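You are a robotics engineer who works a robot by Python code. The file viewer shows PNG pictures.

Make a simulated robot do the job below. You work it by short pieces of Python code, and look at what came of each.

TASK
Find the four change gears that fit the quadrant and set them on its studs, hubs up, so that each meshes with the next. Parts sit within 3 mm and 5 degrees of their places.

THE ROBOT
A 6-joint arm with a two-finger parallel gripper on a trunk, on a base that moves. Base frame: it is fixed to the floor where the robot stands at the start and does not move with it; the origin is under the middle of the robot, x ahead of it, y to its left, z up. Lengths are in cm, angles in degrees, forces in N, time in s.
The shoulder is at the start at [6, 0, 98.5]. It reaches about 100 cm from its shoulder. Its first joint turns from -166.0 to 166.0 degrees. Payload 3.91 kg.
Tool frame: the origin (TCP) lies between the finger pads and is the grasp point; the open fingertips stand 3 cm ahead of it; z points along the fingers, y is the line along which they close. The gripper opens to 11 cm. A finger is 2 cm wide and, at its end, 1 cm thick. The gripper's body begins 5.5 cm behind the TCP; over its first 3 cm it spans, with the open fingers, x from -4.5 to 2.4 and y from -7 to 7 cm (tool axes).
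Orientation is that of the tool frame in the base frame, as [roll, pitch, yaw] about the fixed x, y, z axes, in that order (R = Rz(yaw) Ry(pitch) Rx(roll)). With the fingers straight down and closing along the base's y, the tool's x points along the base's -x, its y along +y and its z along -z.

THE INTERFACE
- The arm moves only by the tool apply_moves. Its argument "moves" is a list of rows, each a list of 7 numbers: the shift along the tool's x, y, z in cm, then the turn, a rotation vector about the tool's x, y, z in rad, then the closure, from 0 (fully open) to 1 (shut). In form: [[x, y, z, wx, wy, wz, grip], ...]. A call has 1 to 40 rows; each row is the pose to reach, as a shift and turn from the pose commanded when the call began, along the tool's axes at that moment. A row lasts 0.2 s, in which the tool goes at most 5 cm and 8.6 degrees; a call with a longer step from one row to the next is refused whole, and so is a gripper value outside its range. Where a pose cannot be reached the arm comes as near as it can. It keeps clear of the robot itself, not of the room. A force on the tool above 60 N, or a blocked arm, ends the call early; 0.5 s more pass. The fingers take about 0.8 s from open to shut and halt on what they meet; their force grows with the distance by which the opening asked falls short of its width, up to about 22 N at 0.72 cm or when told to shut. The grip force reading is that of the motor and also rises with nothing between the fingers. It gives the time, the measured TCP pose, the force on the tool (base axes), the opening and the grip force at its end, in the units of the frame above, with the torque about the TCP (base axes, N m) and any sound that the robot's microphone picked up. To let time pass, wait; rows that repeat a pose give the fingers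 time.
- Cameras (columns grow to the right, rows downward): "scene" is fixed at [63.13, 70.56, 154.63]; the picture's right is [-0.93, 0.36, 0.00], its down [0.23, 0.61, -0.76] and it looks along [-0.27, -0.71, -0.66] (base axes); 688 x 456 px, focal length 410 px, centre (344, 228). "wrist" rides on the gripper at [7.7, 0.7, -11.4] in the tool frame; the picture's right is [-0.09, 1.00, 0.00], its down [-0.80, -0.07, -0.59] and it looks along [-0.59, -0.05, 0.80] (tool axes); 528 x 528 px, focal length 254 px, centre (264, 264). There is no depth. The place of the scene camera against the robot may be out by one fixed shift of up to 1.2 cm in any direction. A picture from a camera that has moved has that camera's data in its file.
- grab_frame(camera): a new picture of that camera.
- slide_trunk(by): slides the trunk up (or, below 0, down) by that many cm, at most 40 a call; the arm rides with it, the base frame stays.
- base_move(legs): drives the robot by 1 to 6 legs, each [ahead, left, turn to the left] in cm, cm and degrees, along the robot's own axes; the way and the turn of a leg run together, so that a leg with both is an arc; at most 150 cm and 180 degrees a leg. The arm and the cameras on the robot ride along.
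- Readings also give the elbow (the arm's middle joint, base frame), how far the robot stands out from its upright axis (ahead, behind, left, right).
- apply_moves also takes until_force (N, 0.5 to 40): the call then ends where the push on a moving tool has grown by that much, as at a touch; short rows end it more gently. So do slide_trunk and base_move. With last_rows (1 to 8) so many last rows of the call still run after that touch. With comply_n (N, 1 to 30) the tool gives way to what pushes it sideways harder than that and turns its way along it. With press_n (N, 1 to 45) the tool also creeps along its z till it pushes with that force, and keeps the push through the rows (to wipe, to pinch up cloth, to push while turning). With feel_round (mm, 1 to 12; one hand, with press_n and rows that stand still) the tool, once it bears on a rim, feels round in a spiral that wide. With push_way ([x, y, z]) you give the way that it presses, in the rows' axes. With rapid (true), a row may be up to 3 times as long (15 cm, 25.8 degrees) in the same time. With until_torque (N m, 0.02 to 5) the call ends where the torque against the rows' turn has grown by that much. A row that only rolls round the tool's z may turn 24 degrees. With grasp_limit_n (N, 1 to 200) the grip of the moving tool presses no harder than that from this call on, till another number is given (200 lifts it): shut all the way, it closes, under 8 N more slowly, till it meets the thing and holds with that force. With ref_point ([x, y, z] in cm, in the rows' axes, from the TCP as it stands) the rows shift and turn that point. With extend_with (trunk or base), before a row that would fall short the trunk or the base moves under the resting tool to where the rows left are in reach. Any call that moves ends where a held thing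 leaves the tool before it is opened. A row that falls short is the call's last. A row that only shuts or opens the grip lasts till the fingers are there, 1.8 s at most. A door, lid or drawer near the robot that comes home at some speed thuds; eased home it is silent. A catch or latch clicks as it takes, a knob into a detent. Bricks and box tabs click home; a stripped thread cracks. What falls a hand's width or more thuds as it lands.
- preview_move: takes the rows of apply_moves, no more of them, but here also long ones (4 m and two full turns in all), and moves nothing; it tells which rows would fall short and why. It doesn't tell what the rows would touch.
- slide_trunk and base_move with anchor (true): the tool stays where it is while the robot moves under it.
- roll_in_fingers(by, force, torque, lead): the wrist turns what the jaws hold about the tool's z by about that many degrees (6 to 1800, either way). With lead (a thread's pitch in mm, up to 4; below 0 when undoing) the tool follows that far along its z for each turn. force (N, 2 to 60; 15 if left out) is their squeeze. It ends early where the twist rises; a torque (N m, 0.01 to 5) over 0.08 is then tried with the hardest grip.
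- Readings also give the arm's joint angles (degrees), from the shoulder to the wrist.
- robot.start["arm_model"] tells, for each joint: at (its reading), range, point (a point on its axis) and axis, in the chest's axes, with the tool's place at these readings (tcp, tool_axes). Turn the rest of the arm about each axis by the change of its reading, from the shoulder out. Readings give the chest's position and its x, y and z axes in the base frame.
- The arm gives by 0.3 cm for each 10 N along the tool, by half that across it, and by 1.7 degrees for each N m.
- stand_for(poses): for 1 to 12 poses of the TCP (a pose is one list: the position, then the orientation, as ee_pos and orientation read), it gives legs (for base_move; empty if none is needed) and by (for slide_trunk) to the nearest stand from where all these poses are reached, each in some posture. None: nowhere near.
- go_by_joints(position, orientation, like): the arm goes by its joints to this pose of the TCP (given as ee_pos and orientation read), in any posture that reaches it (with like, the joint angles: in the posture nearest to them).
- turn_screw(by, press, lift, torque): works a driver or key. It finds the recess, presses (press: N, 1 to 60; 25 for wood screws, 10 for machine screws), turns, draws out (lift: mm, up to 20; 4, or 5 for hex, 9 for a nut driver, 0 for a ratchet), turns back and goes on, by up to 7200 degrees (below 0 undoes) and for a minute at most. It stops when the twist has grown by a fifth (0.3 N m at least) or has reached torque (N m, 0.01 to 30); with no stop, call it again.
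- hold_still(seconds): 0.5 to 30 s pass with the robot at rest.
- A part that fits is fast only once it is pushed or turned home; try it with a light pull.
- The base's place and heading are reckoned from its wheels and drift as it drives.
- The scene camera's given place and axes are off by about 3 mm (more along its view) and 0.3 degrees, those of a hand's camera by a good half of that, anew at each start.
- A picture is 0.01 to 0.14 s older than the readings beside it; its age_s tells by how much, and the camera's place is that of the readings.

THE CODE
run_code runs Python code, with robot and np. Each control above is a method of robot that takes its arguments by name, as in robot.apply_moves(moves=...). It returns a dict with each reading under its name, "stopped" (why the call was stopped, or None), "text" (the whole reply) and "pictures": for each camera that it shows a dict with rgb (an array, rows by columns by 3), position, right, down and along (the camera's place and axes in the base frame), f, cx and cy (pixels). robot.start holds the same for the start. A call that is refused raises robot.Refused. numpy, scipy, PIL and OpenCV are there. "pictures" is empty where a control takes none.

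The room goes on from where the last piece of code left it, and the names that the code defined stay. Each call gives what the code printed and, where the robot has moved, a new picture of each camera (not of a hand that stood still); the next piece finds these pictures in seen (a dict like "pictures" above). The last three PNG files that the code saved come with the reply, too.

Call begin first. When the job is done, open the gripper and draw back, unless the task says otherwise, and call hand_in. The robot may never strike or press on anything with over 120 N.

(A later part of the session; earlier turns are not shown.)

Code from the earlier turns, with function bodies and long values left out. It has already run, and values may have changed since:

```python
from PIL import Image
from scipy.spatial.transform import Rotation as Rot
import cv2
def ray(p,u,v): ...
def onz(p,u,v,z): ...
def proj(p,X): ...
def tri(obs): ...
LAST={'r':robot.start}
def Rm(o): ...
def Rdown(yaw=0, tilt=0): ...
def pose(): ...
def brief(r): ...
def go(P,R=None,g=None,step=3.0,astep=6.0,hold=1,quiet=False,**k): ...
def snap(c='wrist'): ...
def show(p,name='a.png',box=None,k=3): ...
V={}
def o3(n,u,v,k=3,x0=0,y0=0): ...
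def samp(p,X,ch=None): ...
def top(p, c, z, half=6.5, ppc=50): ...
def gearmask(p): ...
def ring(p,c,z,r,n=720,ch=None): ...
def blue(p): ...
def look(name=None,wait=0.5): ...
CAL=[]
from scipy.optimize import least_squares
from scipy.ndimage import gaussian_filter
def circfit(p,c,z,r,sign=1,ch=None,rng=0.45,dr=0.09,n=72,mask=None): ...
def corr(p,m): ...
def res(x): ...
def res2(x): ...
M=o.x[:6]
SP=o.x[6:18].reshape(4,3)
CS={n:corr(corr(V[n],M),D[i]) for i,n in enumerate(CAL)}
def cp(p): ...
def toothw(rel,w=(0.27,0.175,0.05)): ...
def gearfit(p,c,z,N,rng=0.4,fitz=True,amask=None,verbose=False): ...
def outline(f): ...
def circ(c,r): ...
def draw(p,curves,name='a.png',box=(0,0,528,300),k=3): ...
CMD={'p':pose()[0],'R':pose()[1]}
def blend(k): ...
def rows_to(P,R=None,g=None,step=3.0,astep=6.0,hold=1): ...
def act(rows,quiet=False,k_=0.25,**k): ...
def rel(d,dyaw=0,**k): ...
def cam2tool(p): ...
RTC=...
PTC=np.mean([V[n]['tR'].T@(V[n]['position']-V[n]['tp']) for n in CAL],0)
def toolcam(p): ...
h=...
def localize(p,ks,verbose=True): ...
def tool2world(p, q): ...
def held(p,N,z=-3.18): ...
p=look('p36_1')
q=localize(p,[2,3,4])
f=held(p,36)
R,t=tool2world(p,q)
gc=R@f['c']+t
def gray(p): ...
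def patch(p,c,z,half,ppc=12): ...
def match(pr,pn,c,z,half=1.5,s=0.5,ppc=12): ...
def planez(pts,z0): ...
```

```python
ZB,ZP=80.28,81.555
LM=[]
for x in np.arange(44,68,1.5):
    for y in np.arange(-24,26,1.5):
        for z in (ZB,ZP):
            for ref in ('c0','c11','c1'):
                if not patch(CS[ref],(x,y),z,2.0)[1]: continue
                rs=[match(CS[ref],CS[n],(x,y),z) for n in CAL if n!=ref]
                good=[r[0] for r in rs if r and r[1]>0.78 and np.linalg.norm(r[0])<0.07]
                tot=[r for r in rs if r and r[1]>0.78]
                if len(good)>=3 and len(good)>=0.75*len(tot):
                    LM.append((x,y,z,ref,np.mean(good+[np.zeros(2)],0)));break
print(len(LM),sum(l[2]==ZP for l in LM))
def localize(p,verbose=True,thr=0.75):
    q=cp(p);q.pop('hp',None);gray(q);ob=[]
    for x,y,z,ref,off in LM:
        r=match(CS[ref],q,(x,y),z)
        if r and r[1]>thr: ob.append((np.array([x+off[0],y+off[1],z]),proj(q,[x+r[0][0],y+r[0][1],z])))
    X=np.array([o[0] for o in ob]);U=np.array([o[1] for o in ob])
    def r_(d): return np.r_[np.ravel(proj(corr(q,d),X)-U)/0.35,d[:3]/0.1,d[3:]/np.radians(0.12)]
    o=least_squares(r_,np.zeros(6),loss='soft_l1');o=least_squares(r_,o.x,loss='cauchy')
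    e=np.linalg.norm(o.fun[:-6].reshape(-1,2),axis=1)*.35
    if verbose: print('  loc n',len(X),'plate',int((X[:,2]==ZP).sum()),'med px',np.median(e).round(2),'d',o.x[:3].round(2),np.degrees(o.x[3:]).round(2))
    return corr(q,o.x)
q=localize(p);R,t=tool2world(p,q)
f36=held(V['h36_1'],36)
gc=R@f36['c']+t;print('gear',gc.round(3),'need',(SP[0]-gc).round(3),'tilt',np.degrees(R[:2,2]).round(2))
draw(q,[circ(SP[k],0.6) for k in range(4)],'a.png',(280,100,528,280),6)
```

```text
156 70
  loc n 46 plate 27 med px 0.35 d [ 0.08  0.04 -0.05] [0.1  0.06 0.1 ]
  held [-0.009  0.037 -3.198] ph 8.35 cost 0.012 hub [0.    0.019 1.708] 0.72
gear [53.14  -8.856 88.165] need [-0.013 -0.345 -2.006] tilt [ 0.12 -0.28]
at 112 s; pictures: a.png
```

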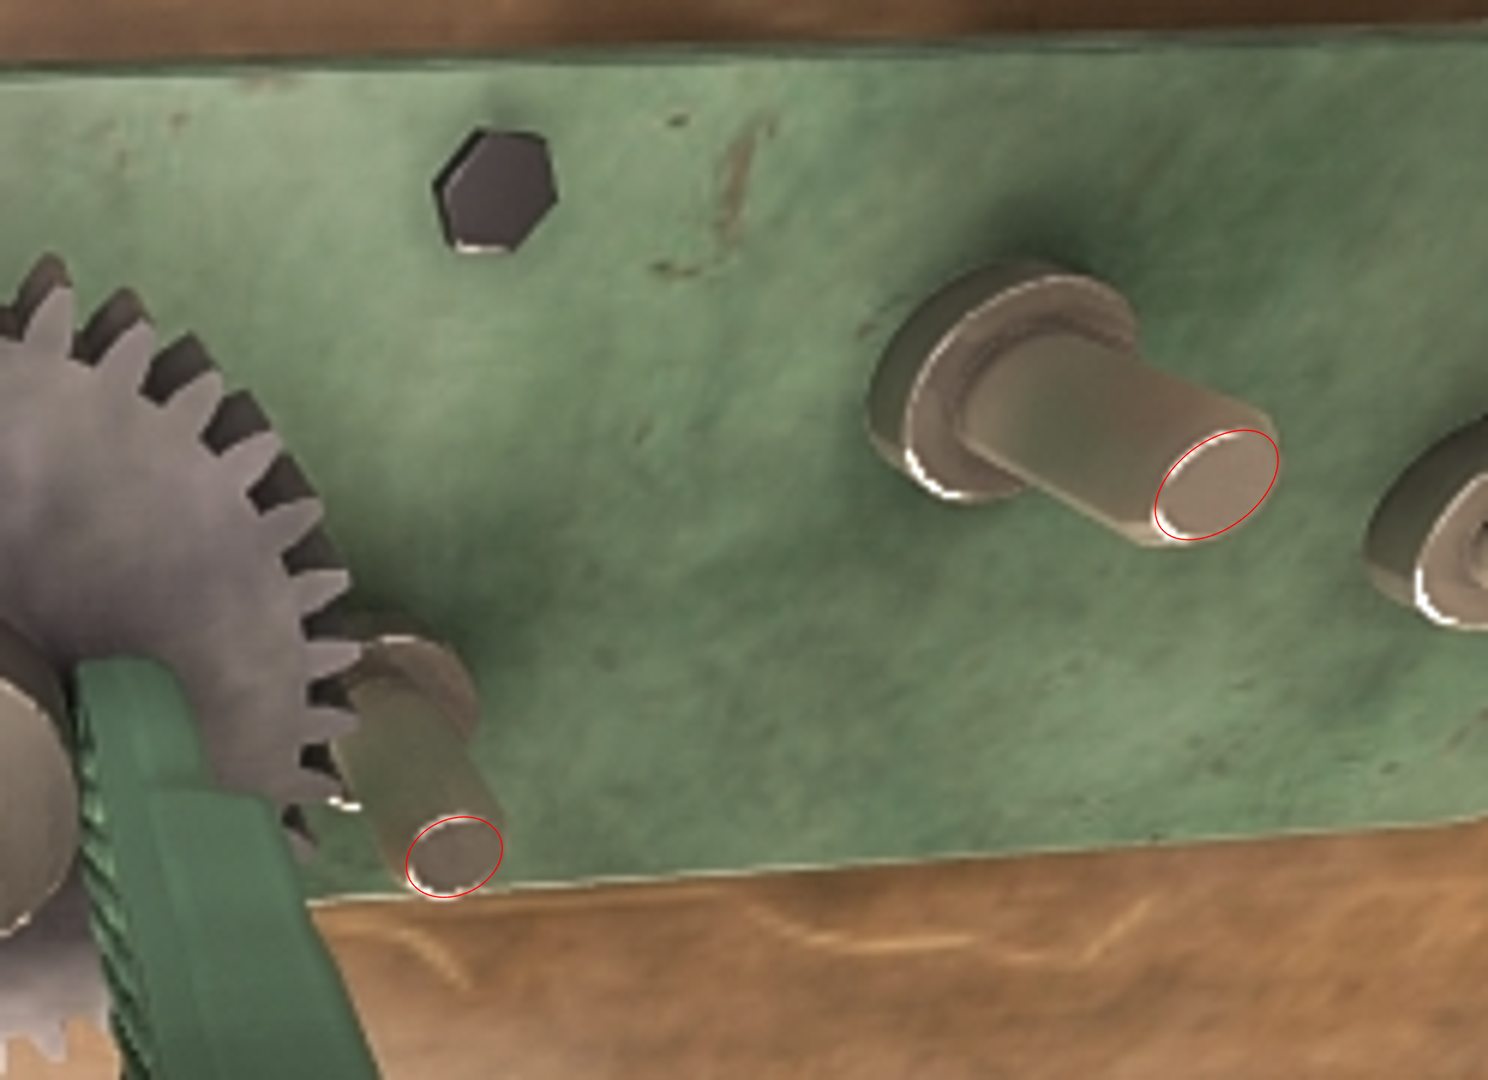

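```python
print(cam2tool(p)[0],p['tp'],t)
def align(k,f,it=3,tol=0.04,level=True,name='al'):
    for i in range(it+1):
        p=look(name);q=localize(p);R,t=tool2world(p,q)
        gb=R@(f['c']+[0,0,-1.0])+t;need=SP[k-1]-gb
        tilt=np.degrees(R[:2,2]);print('  bottom',gb.round(3),'need',need.round(3),'tilt',tilt.round(2),'yaw',np.degrees(np.arctan2(R[1,0],R[0,0])).round(2))
        if (np.linalg.norm(need[:2])<tol and np.linalg.norm(tilt)<0.25) or i==it: break
        w=np.cross(R[:,2],[0,0,1]) if level else np.zeros(3)
        dR=Rot.from_rotvec(w).as_matrix();shift=dR@(gb-t)-(gb-t)
        go(CMD['p']+np.r_[need[:2]-shift[:2],0],dR@CMD['R'],hold=2,quiet=True,k_=0)
    return p,q,R,t
p,q,R,t=align(1,f36)
print(CMD['p'],LAST['r']['ee_pos'],cam2tool(p)[0])
```

```text
[53.14005369 -9.00756231 91.30858652] [53.11 -9.17 91.34] [53.1487398  -8.91009257 91.36183453]
  loc n 46 plate 27 med px 0.33 d [ 0.09  0.04 -0.06] [0.09 0.07 0.1 ]
  bottom [53.135 -8.854 87.168] need [-0.008 -0.347 -1.01 ] tilt [ 0.11 -0.28] yaw -11.02
  loc n 45 plate 26 med px 0.41 d [-0.    0.23  0.13] [0.49 0.08 0.08]
  bottom [53.208 -9.36  87.169] need [-0.081  0.159 -1.01 ] tilt [0.69 0.04] yaw -11.0
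  loc n 43 plate 26 med px 0.39 d [-0.01  0.05 -0.03] [0.12 0.   0.01]
  bottom [53.148 -9.108 87.239] need [-0.021 -0.093 -1.08 ] tilt [-0.52  0.23] yaw -10.99
  loc n 46 plate 27 med px 0.43 d [ 0.07  0.02 -0.02] [0.08 0.15 0.03]
  bottom [53.081 -9.217 87.235] need [ 0.047  0.016 -1.077] tilt [-0.1  -0.46] yaw -10.99
[52.99753051 -9.48242466 91.5       ] [53.08, -9.46, 91.44] [53.05570436 -9.39672928 91.4178198 ]
at 116 s; pictures: scene, wrist
```

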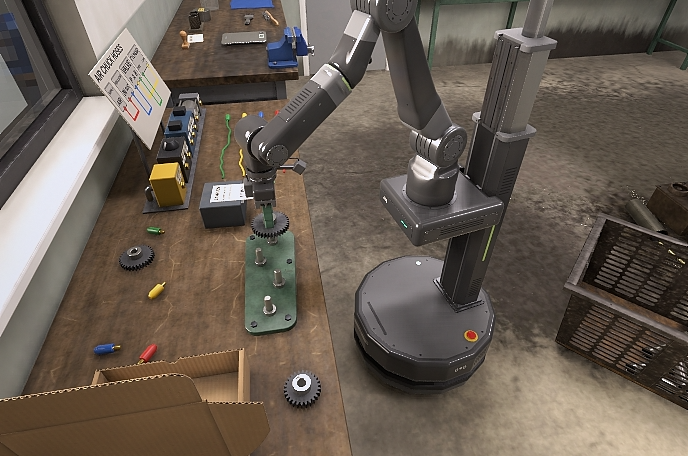

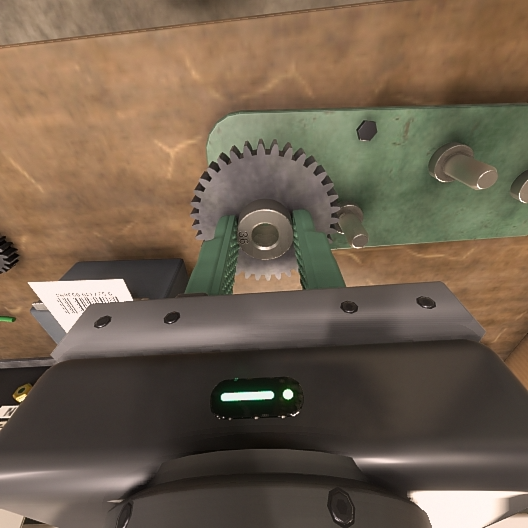

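```python
r=rel([0,0,-2.4],step=0.2,until_force=6,k_=0)
if not r['stopped']:
    r=rel([0,0,-3.0],step=0.25,until_force=7,k_=0)
p=look('i36');q=localize(p);R,t=tool2world(p,q);f=held(p,36);print(R@f['c']+t,LAST['r']['mean force'])
```

```text
t 119.2 pos [53.02, -9.42, 89.4] ori [179.7, 0.1, 169.1] F [1.7, 0.7, -7.7] T [0.05, -0.02, -0.02] gap 3.38 gf 22.0 stop stopped in row 14: the force on the tool changed by as much as was asked; the commanded pose now lies on the row's line, as far along as the tool got
    ["joints allow a turn about the tool's z of: [140.0, -190.0]", "stopped in row 14: the force on the tool changed by as much as was asked; the commanded pose now lies on the row's line, as far along as the tool got"]
    cmd [53.02 -9.42 89.4 ]
  loc n 33 plate 22 med px 0.34 d [ 0.05 -0.06 -0.13] [0.06 0.07 0.04]
  held [-0.019  0.064 -3.349] ph 8.18 cost 0.031 hub [1.000e-03 1.400e-02 1.747e+00] 0.59
[53.11746809 -9.19240807 86.1088588 ] [1.98, 0.66, -7.62]
at 120 s; pictures: scene, wrist
```

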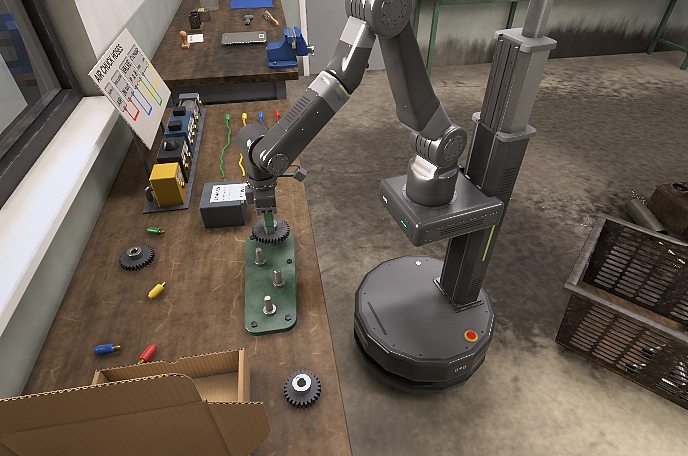

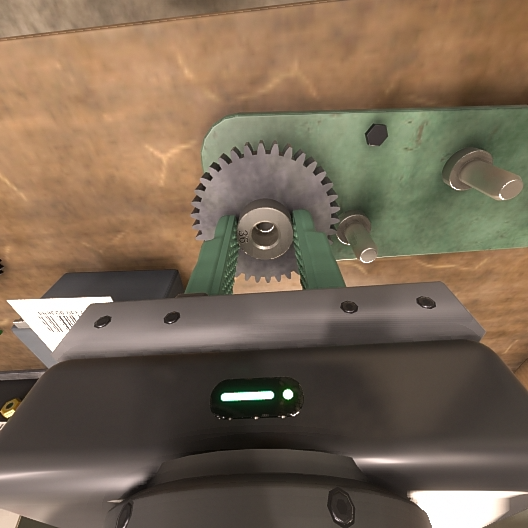

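```python
for i in range(4):
    F=np.array(LAST['r']['ft_force'])
    dz=86.2-CMD['p'][2]
    r=rel([np.clip(F[0]*0.015,-.06,.06),np.clip(F[1]*0.015,-.06,.06),dz],step=0.2,until_force=10,k_=0)
    if r['ee_pos'][2]<86.8: break
p=look('i36');q=localize(p);R,t=tool2world(p,q);f=held(p,36);print(R@f['c']+t,t,LAST['r']['mean force'])
show(p,'a.png',(160,100,400,300),5)
```

```text
t 120.9 pos [53.04, -9.43, 89.35] ori [179.7, 0.2, 169.1] F [2.4, 0.7, -8.8] T [0.0, -0.08, 0.01] gap 3.38 gf 22.1 stop stopped in row 3: the force on the tool changed by as much as was asked; the commanded pose now lies on the row's line, as far along as the tool got
    ["joints allow a turn about the tool's z of: [140.0, -190.0]", "stopped in row 3: the force on the tool changed by as much as was asked; the commanded pose now lies on the row's line, as far along as the tool got"]
    cmd [53.04 -9.43 89.35]
t 124.5 pos [53.26, -9.39, 87.03] ori [-179.9, -0.1, 169.0] F [-2.2, -1.9, -5.8] T [-0.02, 0.06, 0.02] gap 3.38 gf 22.0 stop stopped in row 15: the force on the tool changed by as much as was asked; the commanded pose now lies on the row's line, as far along as the tool got
    ["joints allow a turn about the tool's z of: [140.0, -190.0]", "stopped in row 15: the force on the tool changed by as much as was asked; the commanded pose now lies on the row's line, as far along as the tool got"]
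    cmd [53.26 -9.39 87.03]
t 125.8 pos [53.25, -9.39, 87.04] ori [180.0, 0.0, 169.0] F [-3.3, -1.3, -6.4] T [-0.03, 0.03, 0.0] gap 3.38 gf 21.7 stop stopped in row 4: the force on the tool changed by as much as was asked; the commanded pose now lies on the row's line, as far along as the tool got
    ["joints allow a turn about the tool's z of: [140.0, -190.0]", "stopped in row 4: the force on the tool changed by as much as was asked; the commanded pose now lies on the row's line, as far along as the tool got"]
    cmd [53.25 -9.39 87.04]
t 127.0 pos [53.24, -9.38, 87.04] ori [180.0, 0.1, 169.1] F [-0.4, -1.5, -6.5] T [-0.04, 0.03, 0.02] gap 3.38 gf 21.9 stop stopped in row 3: the force on the tool changed by as much as was asked; the commanded pose now lies on the row's line, as far along as the tool got
    ["joints allow a turn about the tool's z of: [140.0, -190.0]", "stopped in row 3: the force on the tool changed by as much as was asked; the commanded pose now lies on the row's line, as far along as the tool got"]
    cmd [53.24 -9.38 87.04]
  loc n 26 plate 18 med px 0.42 d [ 0.05  0.09 -0.01] [-0.01 -0.05  0.08]
  held [-0.024  0.057 -3.294] ph 7.7 cost 0.03 hub [-0.004  0.04   1.712] 0.57
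[53.21207655 -9.18306432 83.79440727] [53.21349184 -9.26031913 87.08828814] [-0.37, -2.02, -7.48]
at 128 s; pictures: scene, wrist, a.png
```

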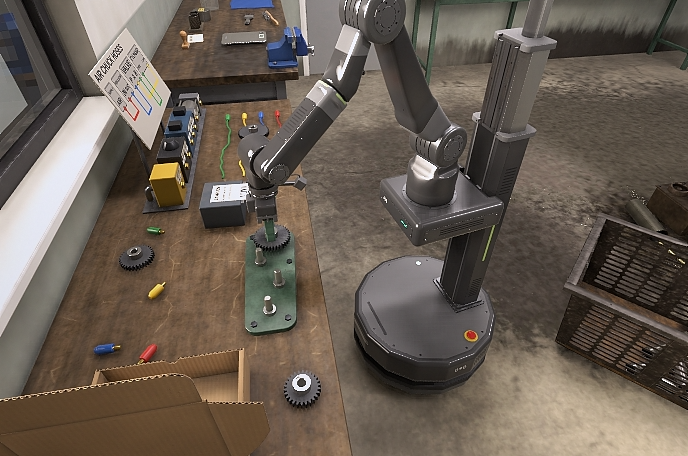

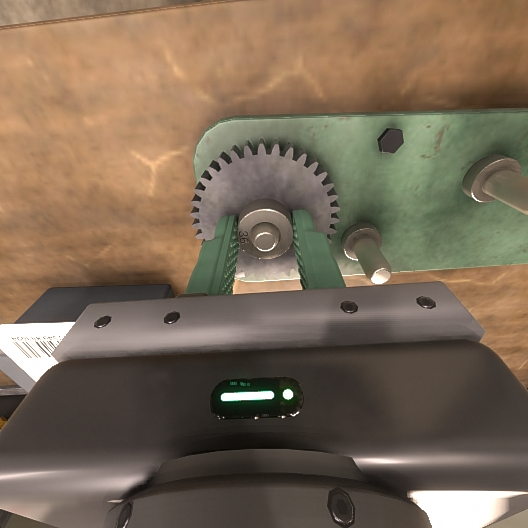

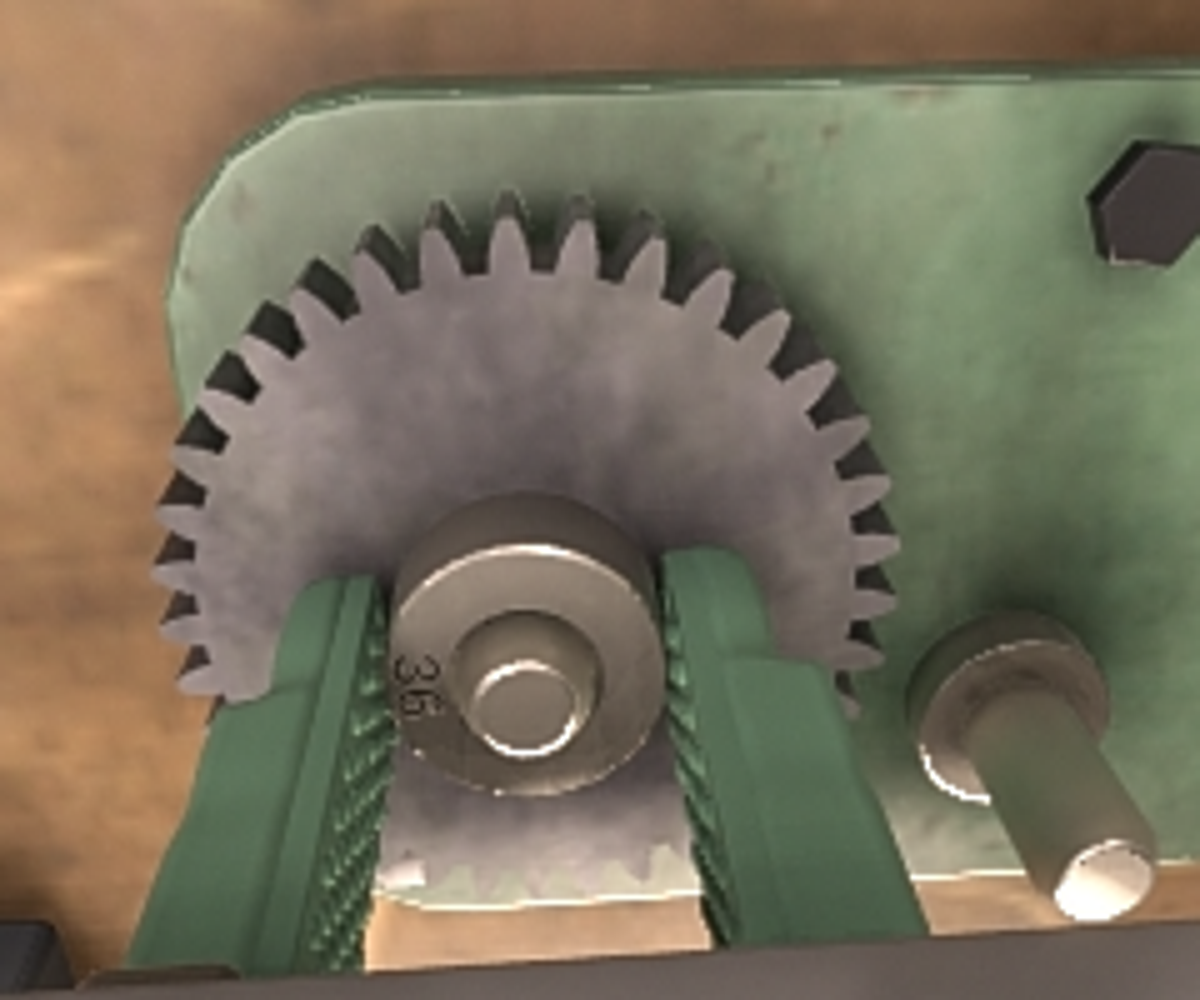

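```python
print('collar tri (old frame) top-collar diff', 86.35-82.575, 86.29-82.62)
rel([0,0,0],g=0.64,hold=3,quiet=True)
rel([0,0,0],g=0.55,hold=2)
pa=look('s36_0')
rel([0,0,6],step=1.5,hold=1,quiet=True)
go([57,-5,95],Rdown(-11),g=0.3,hold=1,quiet=True)
pb=look('s36_1')
for p in (pa,pb):
    q=localize(p);f=gearfit(q,SP[0],83.55,36,rng=0.2,amask=(lambda a:np.cos(a+.19)<-0.2) if p is pa else None);print(f)
    h,qq=circfit(q,SP[0],f['c'][2]+1.56,1.7,rng=0.2);print(h,qq)
cs=[circ([*SP[k][:2],z],1.4) for k in(1,2,3) for z in (82.4,)]
draw(q,[outline(f)]+cs,'a.png',(100,40,528,260),3.7)
```

```text
collar tri (old frame) top-collar diff 3.7749999999999915 3.6700000000000017
t 129.7 pos [53.06, -9.33, 87.12] ori [179.8, 0.0, 169.1] F [-0.6, 0.1, 0.1] T [0.01, -0.02, -0.01] gap 4.95 gf 0.0 stop None
    ['mean force: [-0.06, 0.08, -0.03]', "joints allow a turn about the tool's z of: [140.0, -190.0]"]
    cmd [53.16 -9.35 87.08]
  loc n 27 plate 18 med px 0.45 d [ 0.06  0.1  -0.02] [-0.01 -0.06  0.07]
{'c': array([53.22567316, -9.19437562, 83.75253902]), 'ph': np.float64(6.568063403947752), 'cost': np.float64(0.029448663885389626), 'N': 36, 'c_at_z': array([53.32771755, -9.22202994])}
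[53.24016112 -9.20320923  1.73269042] 0.7220318243672447
  loc n 67 plate 38 med px 0.17 d [ 0.18 -0.08 -0.05] [-0.06  0.01 -0.03]
{'c': array([53.1694581 , -9.24811508, 83.72985119]), 'ph': np.float64(6.592643823985843), 'cost': np.float64(0.04585080853873182), 'N': 36, 'c_at_z': array([53.19785611, -9.29773984])}
[53.15982757 -9.25410627  1.6968943 ] 0.9225324050691669
at 133 s; pictures: scene, wrist, a.png
```

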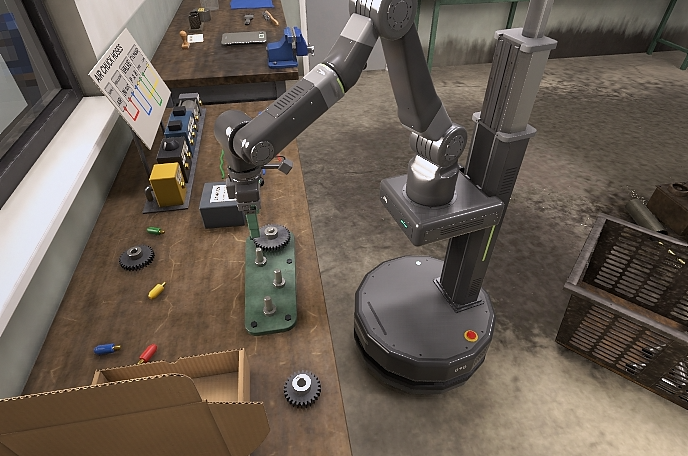

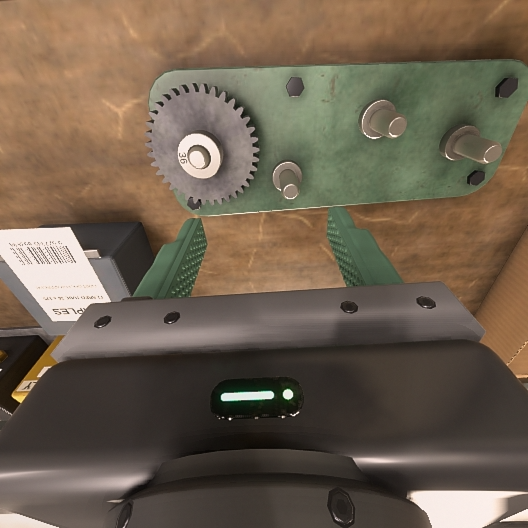

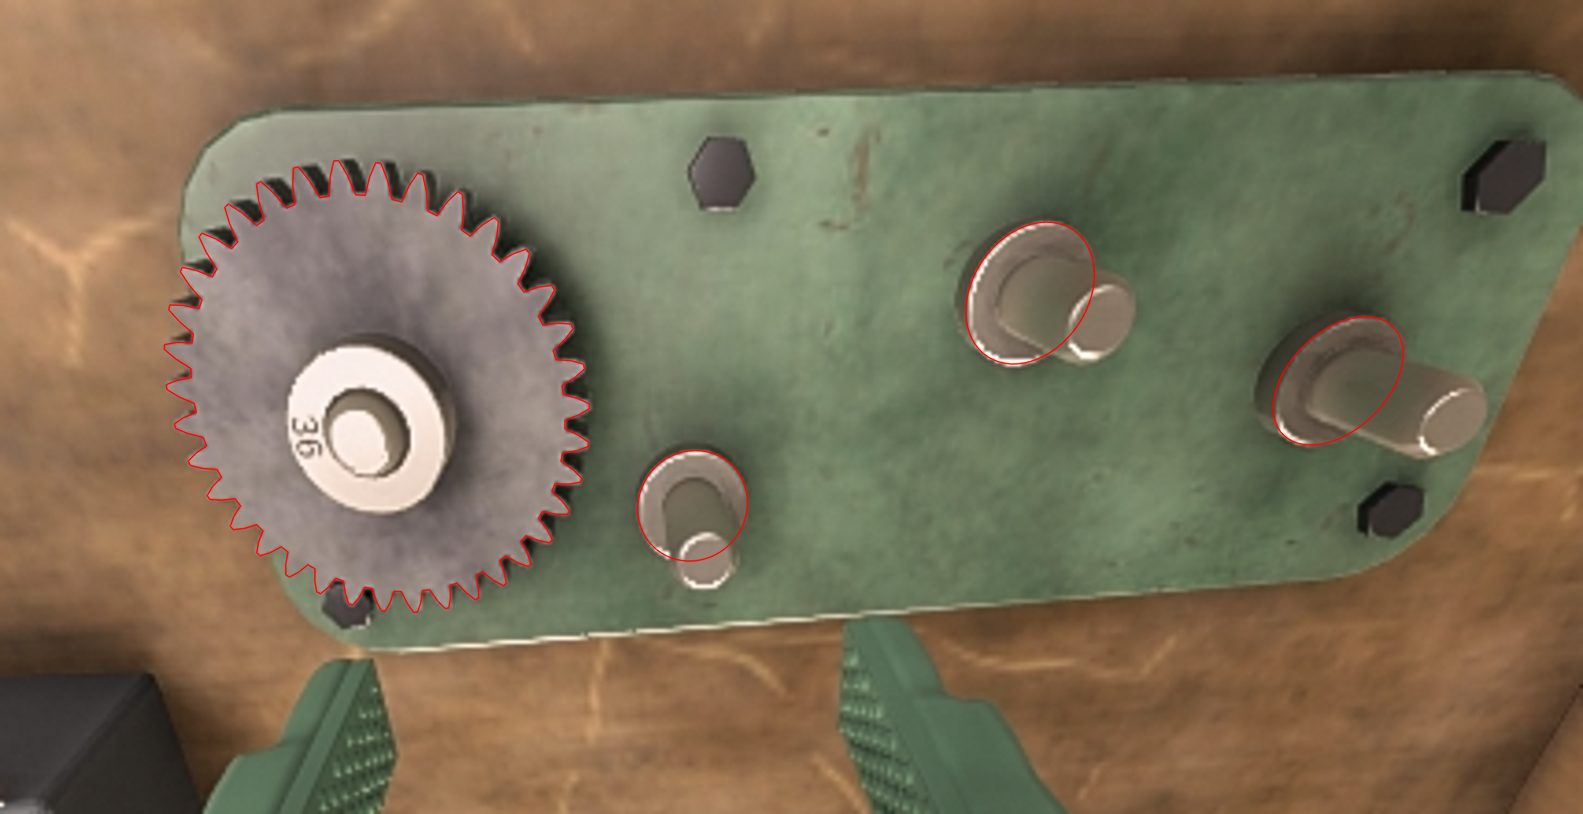

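```python
# collar height by the bright rim, from calibrated views
ob={k:[] for k in range(4)}
for n in CAL:
    q=CS[n]
    for k in range(4):
        uv=proj(q,[*SP[k][:2],82.4])
        if uv[1]<30: continue
        ch=np.log(q['rgb'][...,0].astype(float)+20)
        x,s_=circfit(q,SP[k],82.4,1.4,rng=0.2,ch=ch)
        if s_>0.5: ob[k].append((q,*proj(q,[x[0],x[1],82.4])))
for k in range(4): print(k,len(ob[k]),tri(ob[k])[0].round(2))
# gear thickness from the held picture
t_=toolcam(V['h36_1']);o1=outline(f36)
draw(t_,[o1+[0,0,-1.0]],'a.png',(185,130,345,220),9)
draw(t_,[o1+[0,0,-1.2]],'b.png',(185,130,345,220),9)
Image.fromarray(np.vstack([np.array(Image.open('a.png')),np.array(Image.open('b.png'))])).save('c.png')
import os;os.remove('a.png');os.remove('b.png')
pts=[(l[0],l[1]) for l in LM if l[2]==ZB]
print(planez(pts,80.28))
```

```text
0 10 [53.14 -9.21 82.47]
1 12 [57.6  -2.89 82.47]
2 12 [55.05  5.47 82.49]
3 9 [58.94 12.44 82.49]
(np.float64(80.17405289100198), 516, np.float64(0.015743356810992884))
at 133 s; pictures: c.png
```

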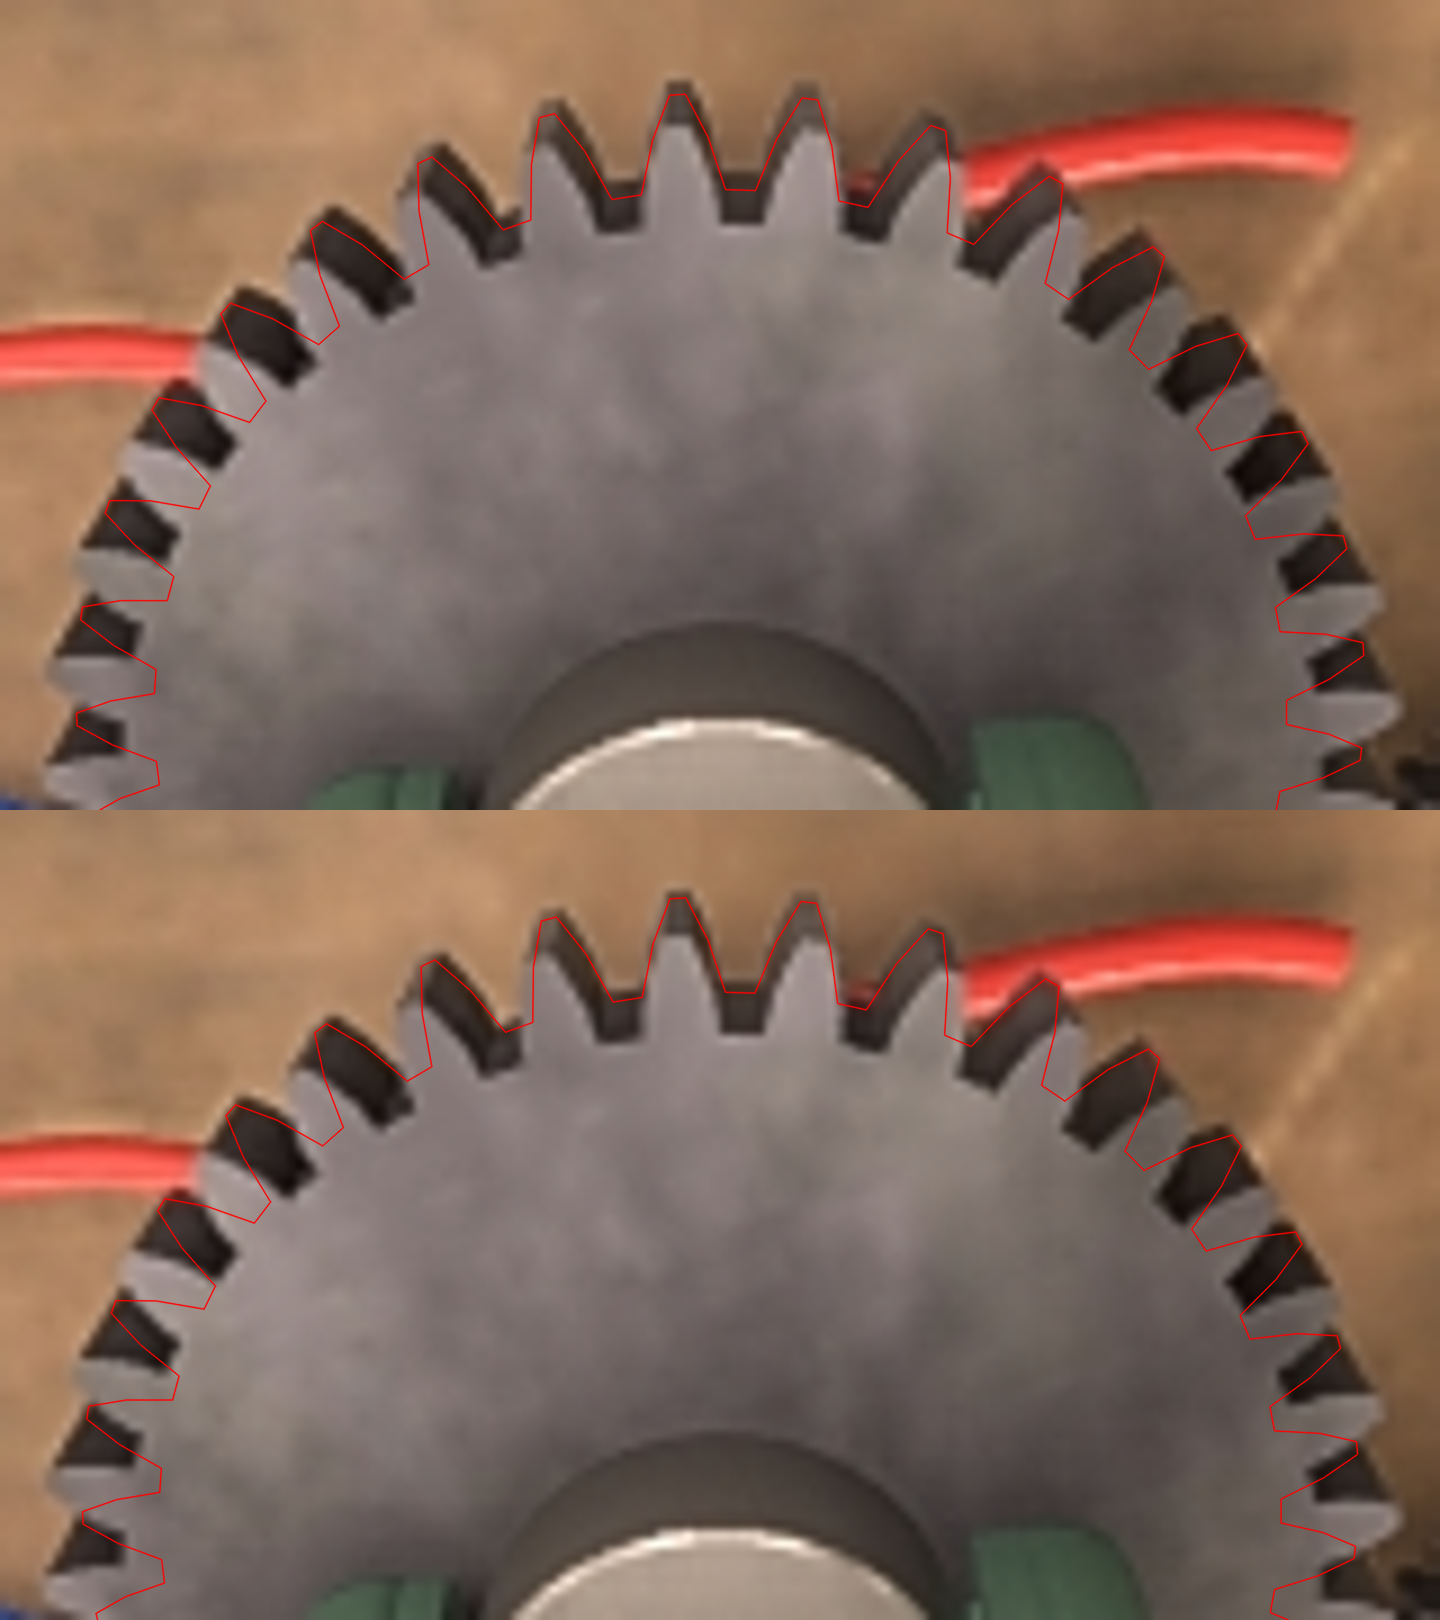

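```python
ZB=80.17
LM=[]
for x in np.arange(44,68,1.5):
    for y in np.arange(-24,26,1.5):
        for z in (ZB,ZP):
            for ref in ('c0','c11','c1'):
                if not patch(CS[ref],(x,y),z,2.0)[1]: continue
                rs=[match(CS[ref],CS[n],(x,y),z) for n in CAL if n!=ref]
                good=[r[0] for r in rs if r and r[1]>0.78 and np.linalg.norm(r[0])<0.07]
                tot=[r for r in rs if r and r[1]>0.78]
                if len(good)>=3 and len(good)>=0.75*len(tot):
                    LM.append((x,y,z,ref,np.mean(good+[np.zeros(2)],0)));break
print(len(LM))
print('carton',onz(V['L1'],636/2.5,530/2.5,80.2).round(1),onz(V['L1'],878/2.5,508/2.5,80.2).round(1))
go([55,5,100],Rdown(0),g=0.3,hold=0,quiet=True)
go([55,27,98],Rdown(15),hold=1);pa=cp(look('a26_0'))
go([56.5,31.5,91],Rdown(15),g=0.55,hold=2);pb=cp(look('a26_1'))
for p in (pa,pb):
    f=gearfit(p,[57.2,31.9],81.37,26,rng=0.5);print(f)
    h,q=circfit(p,f['c'],82.93,1.7);print(h,q)
draw(pb,[outline(f),circ([*h[:2],82.93],h[2])],'a.png',(160,60,400,300),5)
```

```text
173
carton [66.3 24.  80.2] [69.9 43.6 80.2]
t 137.4 pos [55.07, 26.96, 98.21] ori [179.9, 0.1, -165.3] F [-0.5, 0.0, -0.8] T [-0.01, -0.01, -0.01] gap 7.72 gf 0.1 stop None
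    ["joints allow a turn about the tool's z of: [140.0, -200.0]"]
    cmd [55.02 26.99 98.05]
t 139.1 pos [56.4, 31.51, 91.15] ori [180.0, 0.0, -165.3] F [0.4, -0.2, 0.2] T [-0.03, -0.02, 0.01] gap 4.99 gf 0.1 stop None
    ['mean force: [-0.14, 0.32, -0.25]', "joints allow a turn about the tool's z of: [140.0, -200.0]"]
    cmd [56.48 31.5  91.04]
{'c': array([57.47976917, 31.8798613 , 81.30713839]), 'ph': np.float64(2.2841979489245694), 'cost': np.float64(0.013201904540843364), 'N': 26, 'c_at_z': array([57.4578472 , 31.86631913])}
[57.44694909 31.84749085  1.71808253] 0.7995538782803076
{'c': array([57.44215949, 31.89927608, 81.25817755]), 'ph': np.float64(2.278760137822994), 'cost': np.float64(0.010710575166575382), 'N': 26, 'c_at_z': array([57.39777123, 31.89130636])}
[57.39499734 31.8855329   1.71545376] 0.7990715322402794
at 140 s; pictures: scene, wrist, a.png
```

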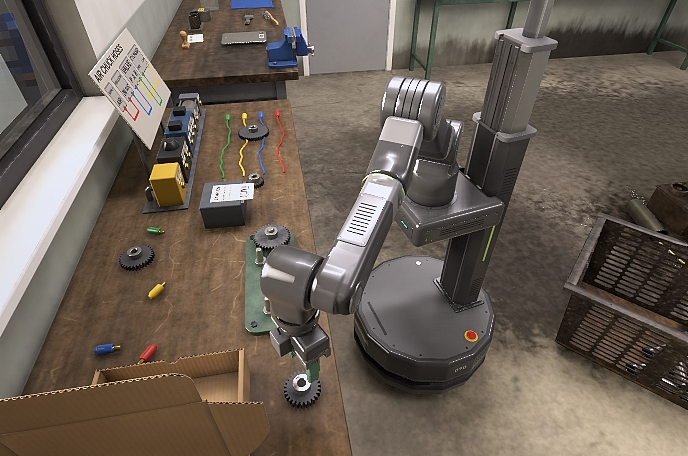

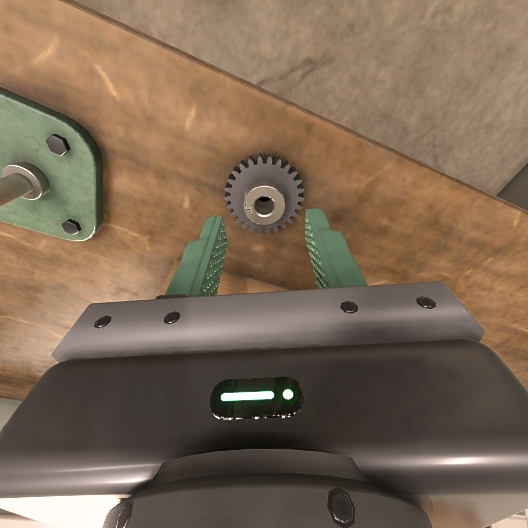

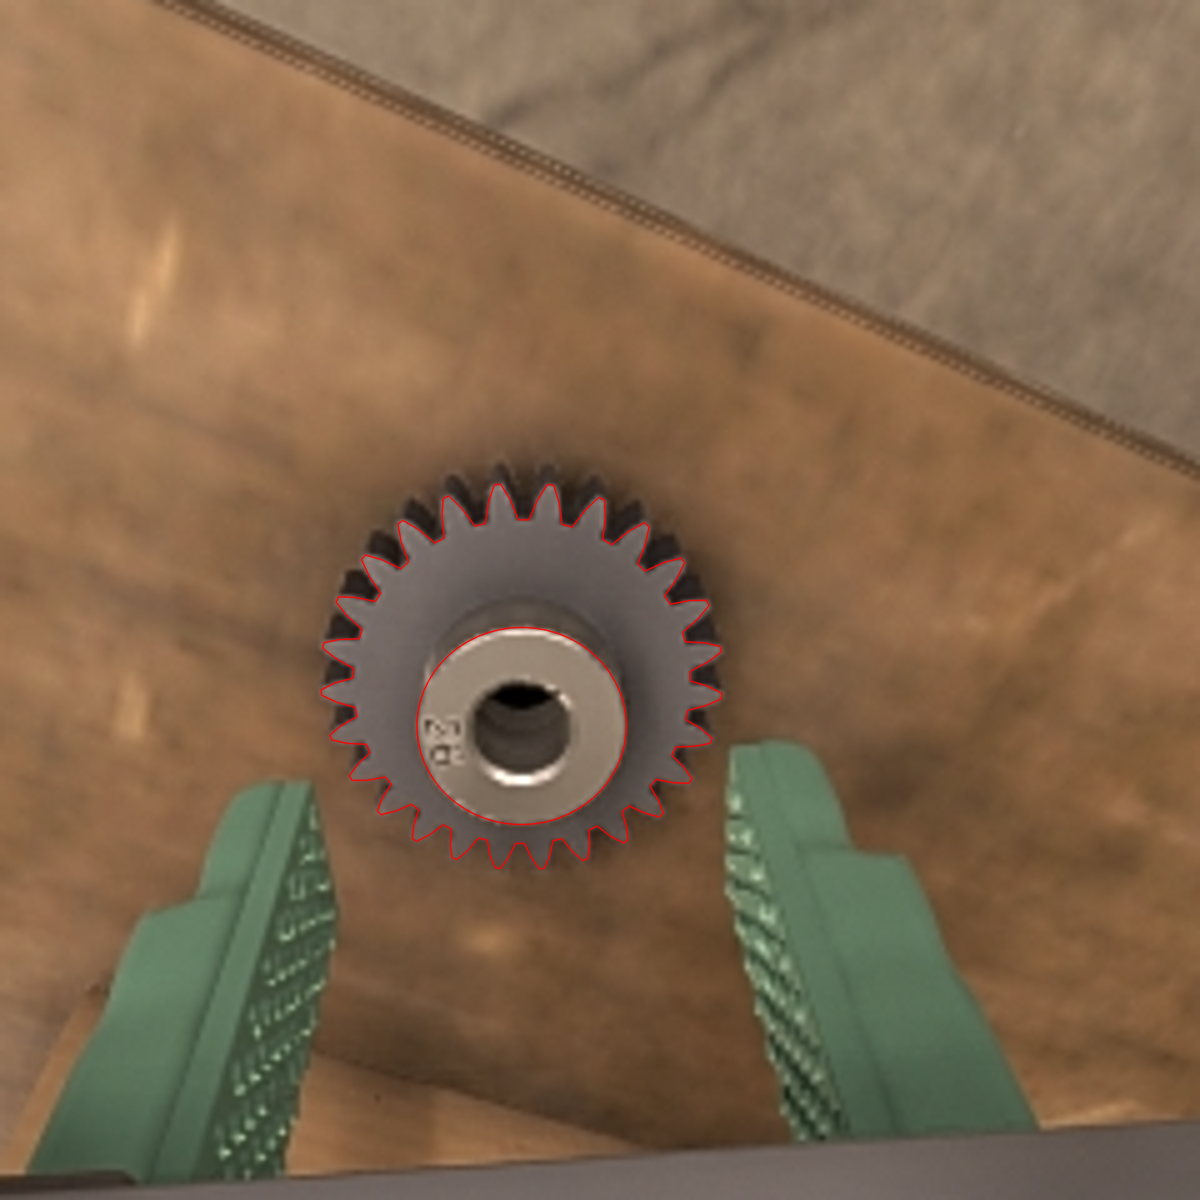

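```python
def pick(c,N,yaw,gopen=0.58):
    go([c[0],c[1],86.7],Rdown(yaw),g=gopen,step=1.5,hold=2,quiet=True)
    p=look('pk');t=toolcam(p);zz=81.35-86.7
    f=gearfit(t,[0,0],zz,N,rng=0.4,amask=lambda a:np.cos(a)<-0.1);h,qq=circfit(t,f['c'],f['c'][2]+1.56,1.7,rng=0.2)
    print('pre',f,h,qq)
    if f['cost']>0.06 or qq<0.5 or np.hypot(*h[:2])>0.45: print('NOT THERE');return None
    off=Rot.from_euler('z',yaw,degrees=True).as_matrix()@np.r_[(f['c'][:2]+h[:2])/2,0]
    rel(off+[0,0,-0.4],hold=1,quiet=True,k_=0)
    xy=CMD['p'][:2].copy();Rk=CMD['R'].copy()
    r=go([*xy,83.9],step=0.25,until_force=3,k_=0)
    if not r['stopped'] or abs(r['ee_pos'][2]-84.35)>0.4: print('ODD TOUCH');return None
    CMD['p'][:2]=xy;CMD['R']=Rk
    rel([0,0,0.1],hold=1,quiet=True,k_=0)
    rel([0,0,0],g=0.66,hold=2,quiet=True,k_=0)
    rel([0,0,0],g=1.0,hold=4,k_=0)
    rel([0,0,2],step=0.5,hold=0,quiet=True)
    rel([0,0,8],step=2,hold=1)
    p=look('h%d'%N);f=held(p,N)
    draw(toolcam(p),[outline(f),circ([*f['h'][:2],f['c'][2]+1.56],f['h'][2])],'a.png',(160,100,380,300),5)
    return f
f26=pick([57.45,31.88],26,15)
```

```text
pre {'c': array([-0.12044222, -0.14951031, -5.49649405]), 'ph': np.float64(1.0526603733559126), 'cost': np.float64(0.01357869953865593), 'N': 26, 'c_at_z': array([-0.18556318, -0.14261967])} [-0.13777197 -0.15991305  1.71928037] 0.8430849617504936
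t 144.3 pos [57.42, 31.74, 84.42] ori [179.7, 0.1, -164.8] F [0.3, 0.4, 0.8] T [-0.05, -0.02, 0.0] gap 4.6 gf 0.1 stop stopped in row 11: the force on the tool changed by as much as was asked; the commanded pose now lies on the row's line, as far along as the tool got
    ["joints allow a turn about the tool's z of: [140.0, -200.0]", "stopped in row 11: the force on the tool changed by as much as was asked; the commanded pose now lies on the row's line, as far along as the tool got"]
    cmd [57.42 31.74 84.42]
t 147.6 pos [57.3, 31.73, 84.59] ori [179.7, -0.1, -164.8] F [-0.4, -0.5, -0.1] T [-0.01, -0.06, -0.02] gap 3.37 gf 22.3 stop None
    ['mean force: [-0.03, -0.45, 0.12]', "joints allow a turn about the tool's z of: [140.0, -200.0]"]
    cmd [57.35 31.68 84.52]
t 150.2 pos [57.37, 31.74, 94.56] ori [179.7, -0.1, -164.8] F [-0.9, -0.2, -4.1] T [0.05, -0.01, -0.02] gap 3.37 gf 21.1 stop None
    ["joints allow a turn about the tool's z of: [140.0, -200.0]"]
    cmd [57.35 31.68 94.52]
  held [-0.067  0.043 -3.068] ph 0.93 cost 0.029 hub [-0.073  0.017  1.688] 0.55
at 151 s; pictures: scene, wrist, a.png
```

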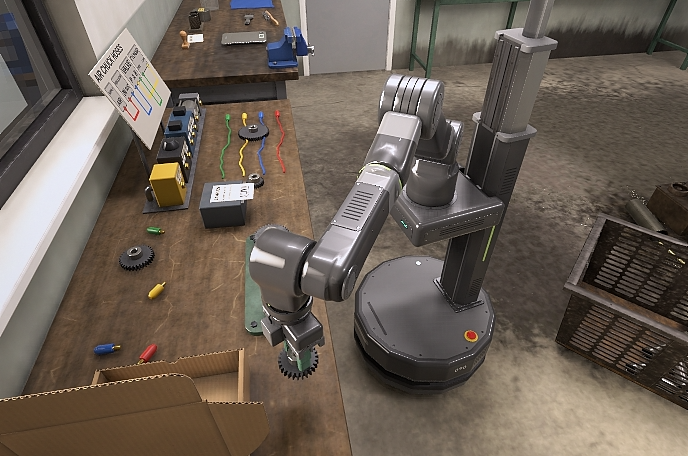

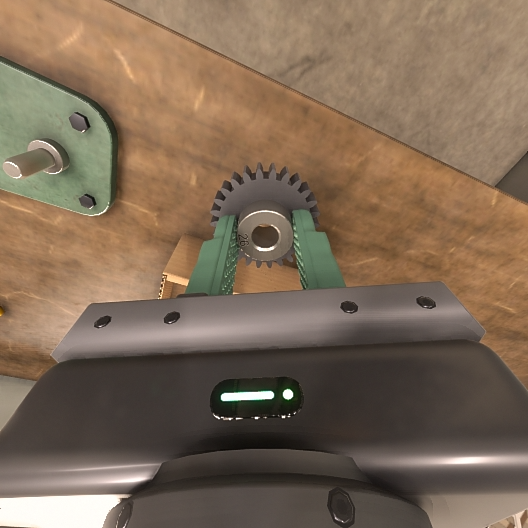

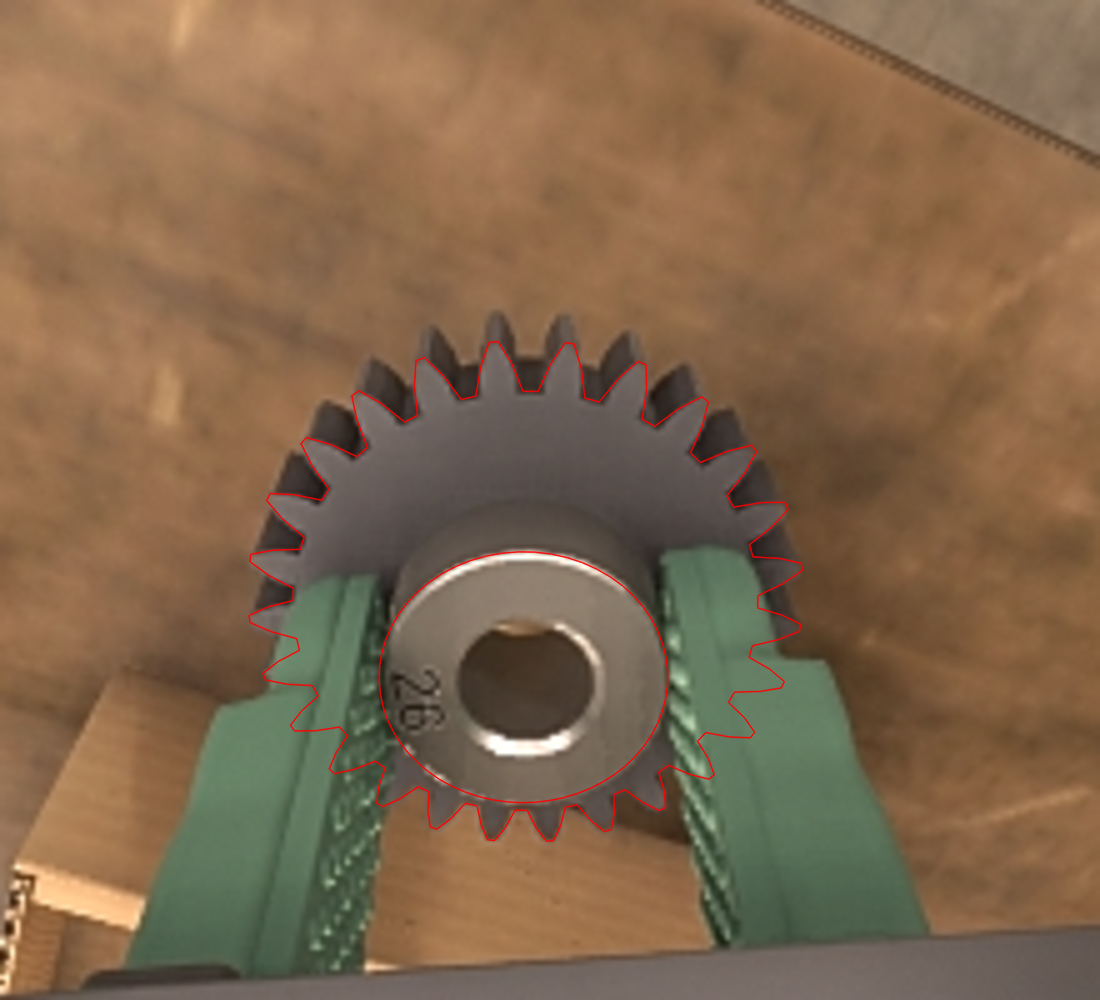

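```python
def mesh_turn(ki,fi,kj,Nj,phj):
    d=SP[kj-1]-SP[ki-1];th=np.degrees(np.arctan2(d[1],d[0]))
    e=(fi['N']*(th-fi['ph'])+Nj*(th+180-phj)-180+180)%360-180
    return e/Nj   # turn gear j by this much
def yawof(R): return np.degrees(np.arctan2(R[1,0],R[0,0]))
go([56,20,98],Rdown(5),step=2,hold=0,quiet=True)
go([SP[1][0]+2,SP[1][1],96],Rdown(-11),step=2,hold=1,quiet=True)
p=look('n36');q=localize(p);fn=gearfit(q,SP[0],83.7,36,rng=0.1,fitz=False,amask=lambda a:np.cos(a-np.radians(55))<0.6);print(fn)
R,t=tool2world(p,q)
dy=mesh_turn(1,fn,2,26,f26['ph']+yawof(R));print('yaw',yawof(R),'turn',dy)
go([SP[1][0],SP[1][1],91.6],Rdown(-11+dy),step=1,hold=2)
def align(k,f,it=3,tol=0.05,name='al'):
    for i in range(it+1):
        p=look(name);q=localize(p);R,t=tool2world(p,q)
        gb=R@(f['c']+[0,0,-1.2])+t;need=SP[k-1]-gb
        tilt=np.degrees(R[:2,2]);print('  bottom',gb.round(3),'need',need.round(3),'tilt',tilt.round(2),'yaw',yawof(R).round(2))
        if np.linalg.norm(need[:2])<tol or i==it: break
        rel(np.r_[need[:2]*0.9,0],hold=2,quiet=True,k_=0)
    return p,q,R,t
p,q,R,t=align(2,f26)
print('left to turn',mesh_turn(1,fn,2,26,f26['ph']+yawof(R)))
fw=dict(N=26,c=np.r_[SP[1][:2],83.7],ph=f26['ph']+yawof(R))
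draw(q,[outline(fn),outline(fw)],'a.png',(100,80,400,300),5)
```

```text
loc n 64 plate 34 med px 0.1 d [-0.06 -0.07 -0.04] [-0.05 -0.07 -0.03]
{'c': array([53.14183668, -9.28200666, 83.7       ]), 'ph': np.float64(6.547082797862221), 'cost': np.float64(0.06808067813025315), 'N': 36, 'c_at_z': array([53.14183668, -9.28200666])}
yaw -10.719887181932586 turn -0.19600216277317137
t 157.5 pos [57.68, -2.76, 91.48] ori [179.8, 0.0, 169.3] F [0.2, 1.0, -4.3] T [-0.02, -0.01, 0.02] gap 3.37 gf 22.1 stop None
    ['mean force: [-0.08, -0.21, -4.78]', "joints allow a turn about the tool's z of: [140.0, -200.0]"]
    cmd [57.59 -2.89 91.6 ]
  loc n 48 plate 30 med px 0.2 d [-0.02 -0.02 -0.07] [ 0.   -0.03 -0.05]
  bottom [57.658 -2.579 87.168] need [-0.072 -0.308 -1.006] tilt [-0.01 -0.2 ] yaw -10.71
  loc n 50 plate 31 med px 0.18 d [ 0.04 -0.04 -0.  ] [-0.02  0.03 -0.01]
  bottom [57.649 -2.813 87.264] need [-0.063 -0.075 -1.102] tilt [ 0.02 -0.22] yaw -10.69
  loc n 52 plate 33 med px 0.18 d [ 0.14 -0.04 -0.08] [ 0.05  0.02 -0.04]
  bottom [57.533 -2.998 87.252] need [ 0.052  0.11  -1.09 ] tilt [-0.08 -0.2 ] yaw -10.71
  loc n 49 plate 31 med px 0.15 d [ 0.05  0.02 -0.03] [-0.03  0.03 -0.01]
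  bottom [57.614 -2.942 87.223] need [-0.028  0.054 -1.061] tilt [-0.02 -0.21] yaw -10.7
left to turn -0.2129108358440135
at 162 s; pictures: scene, wrist, a.png
```

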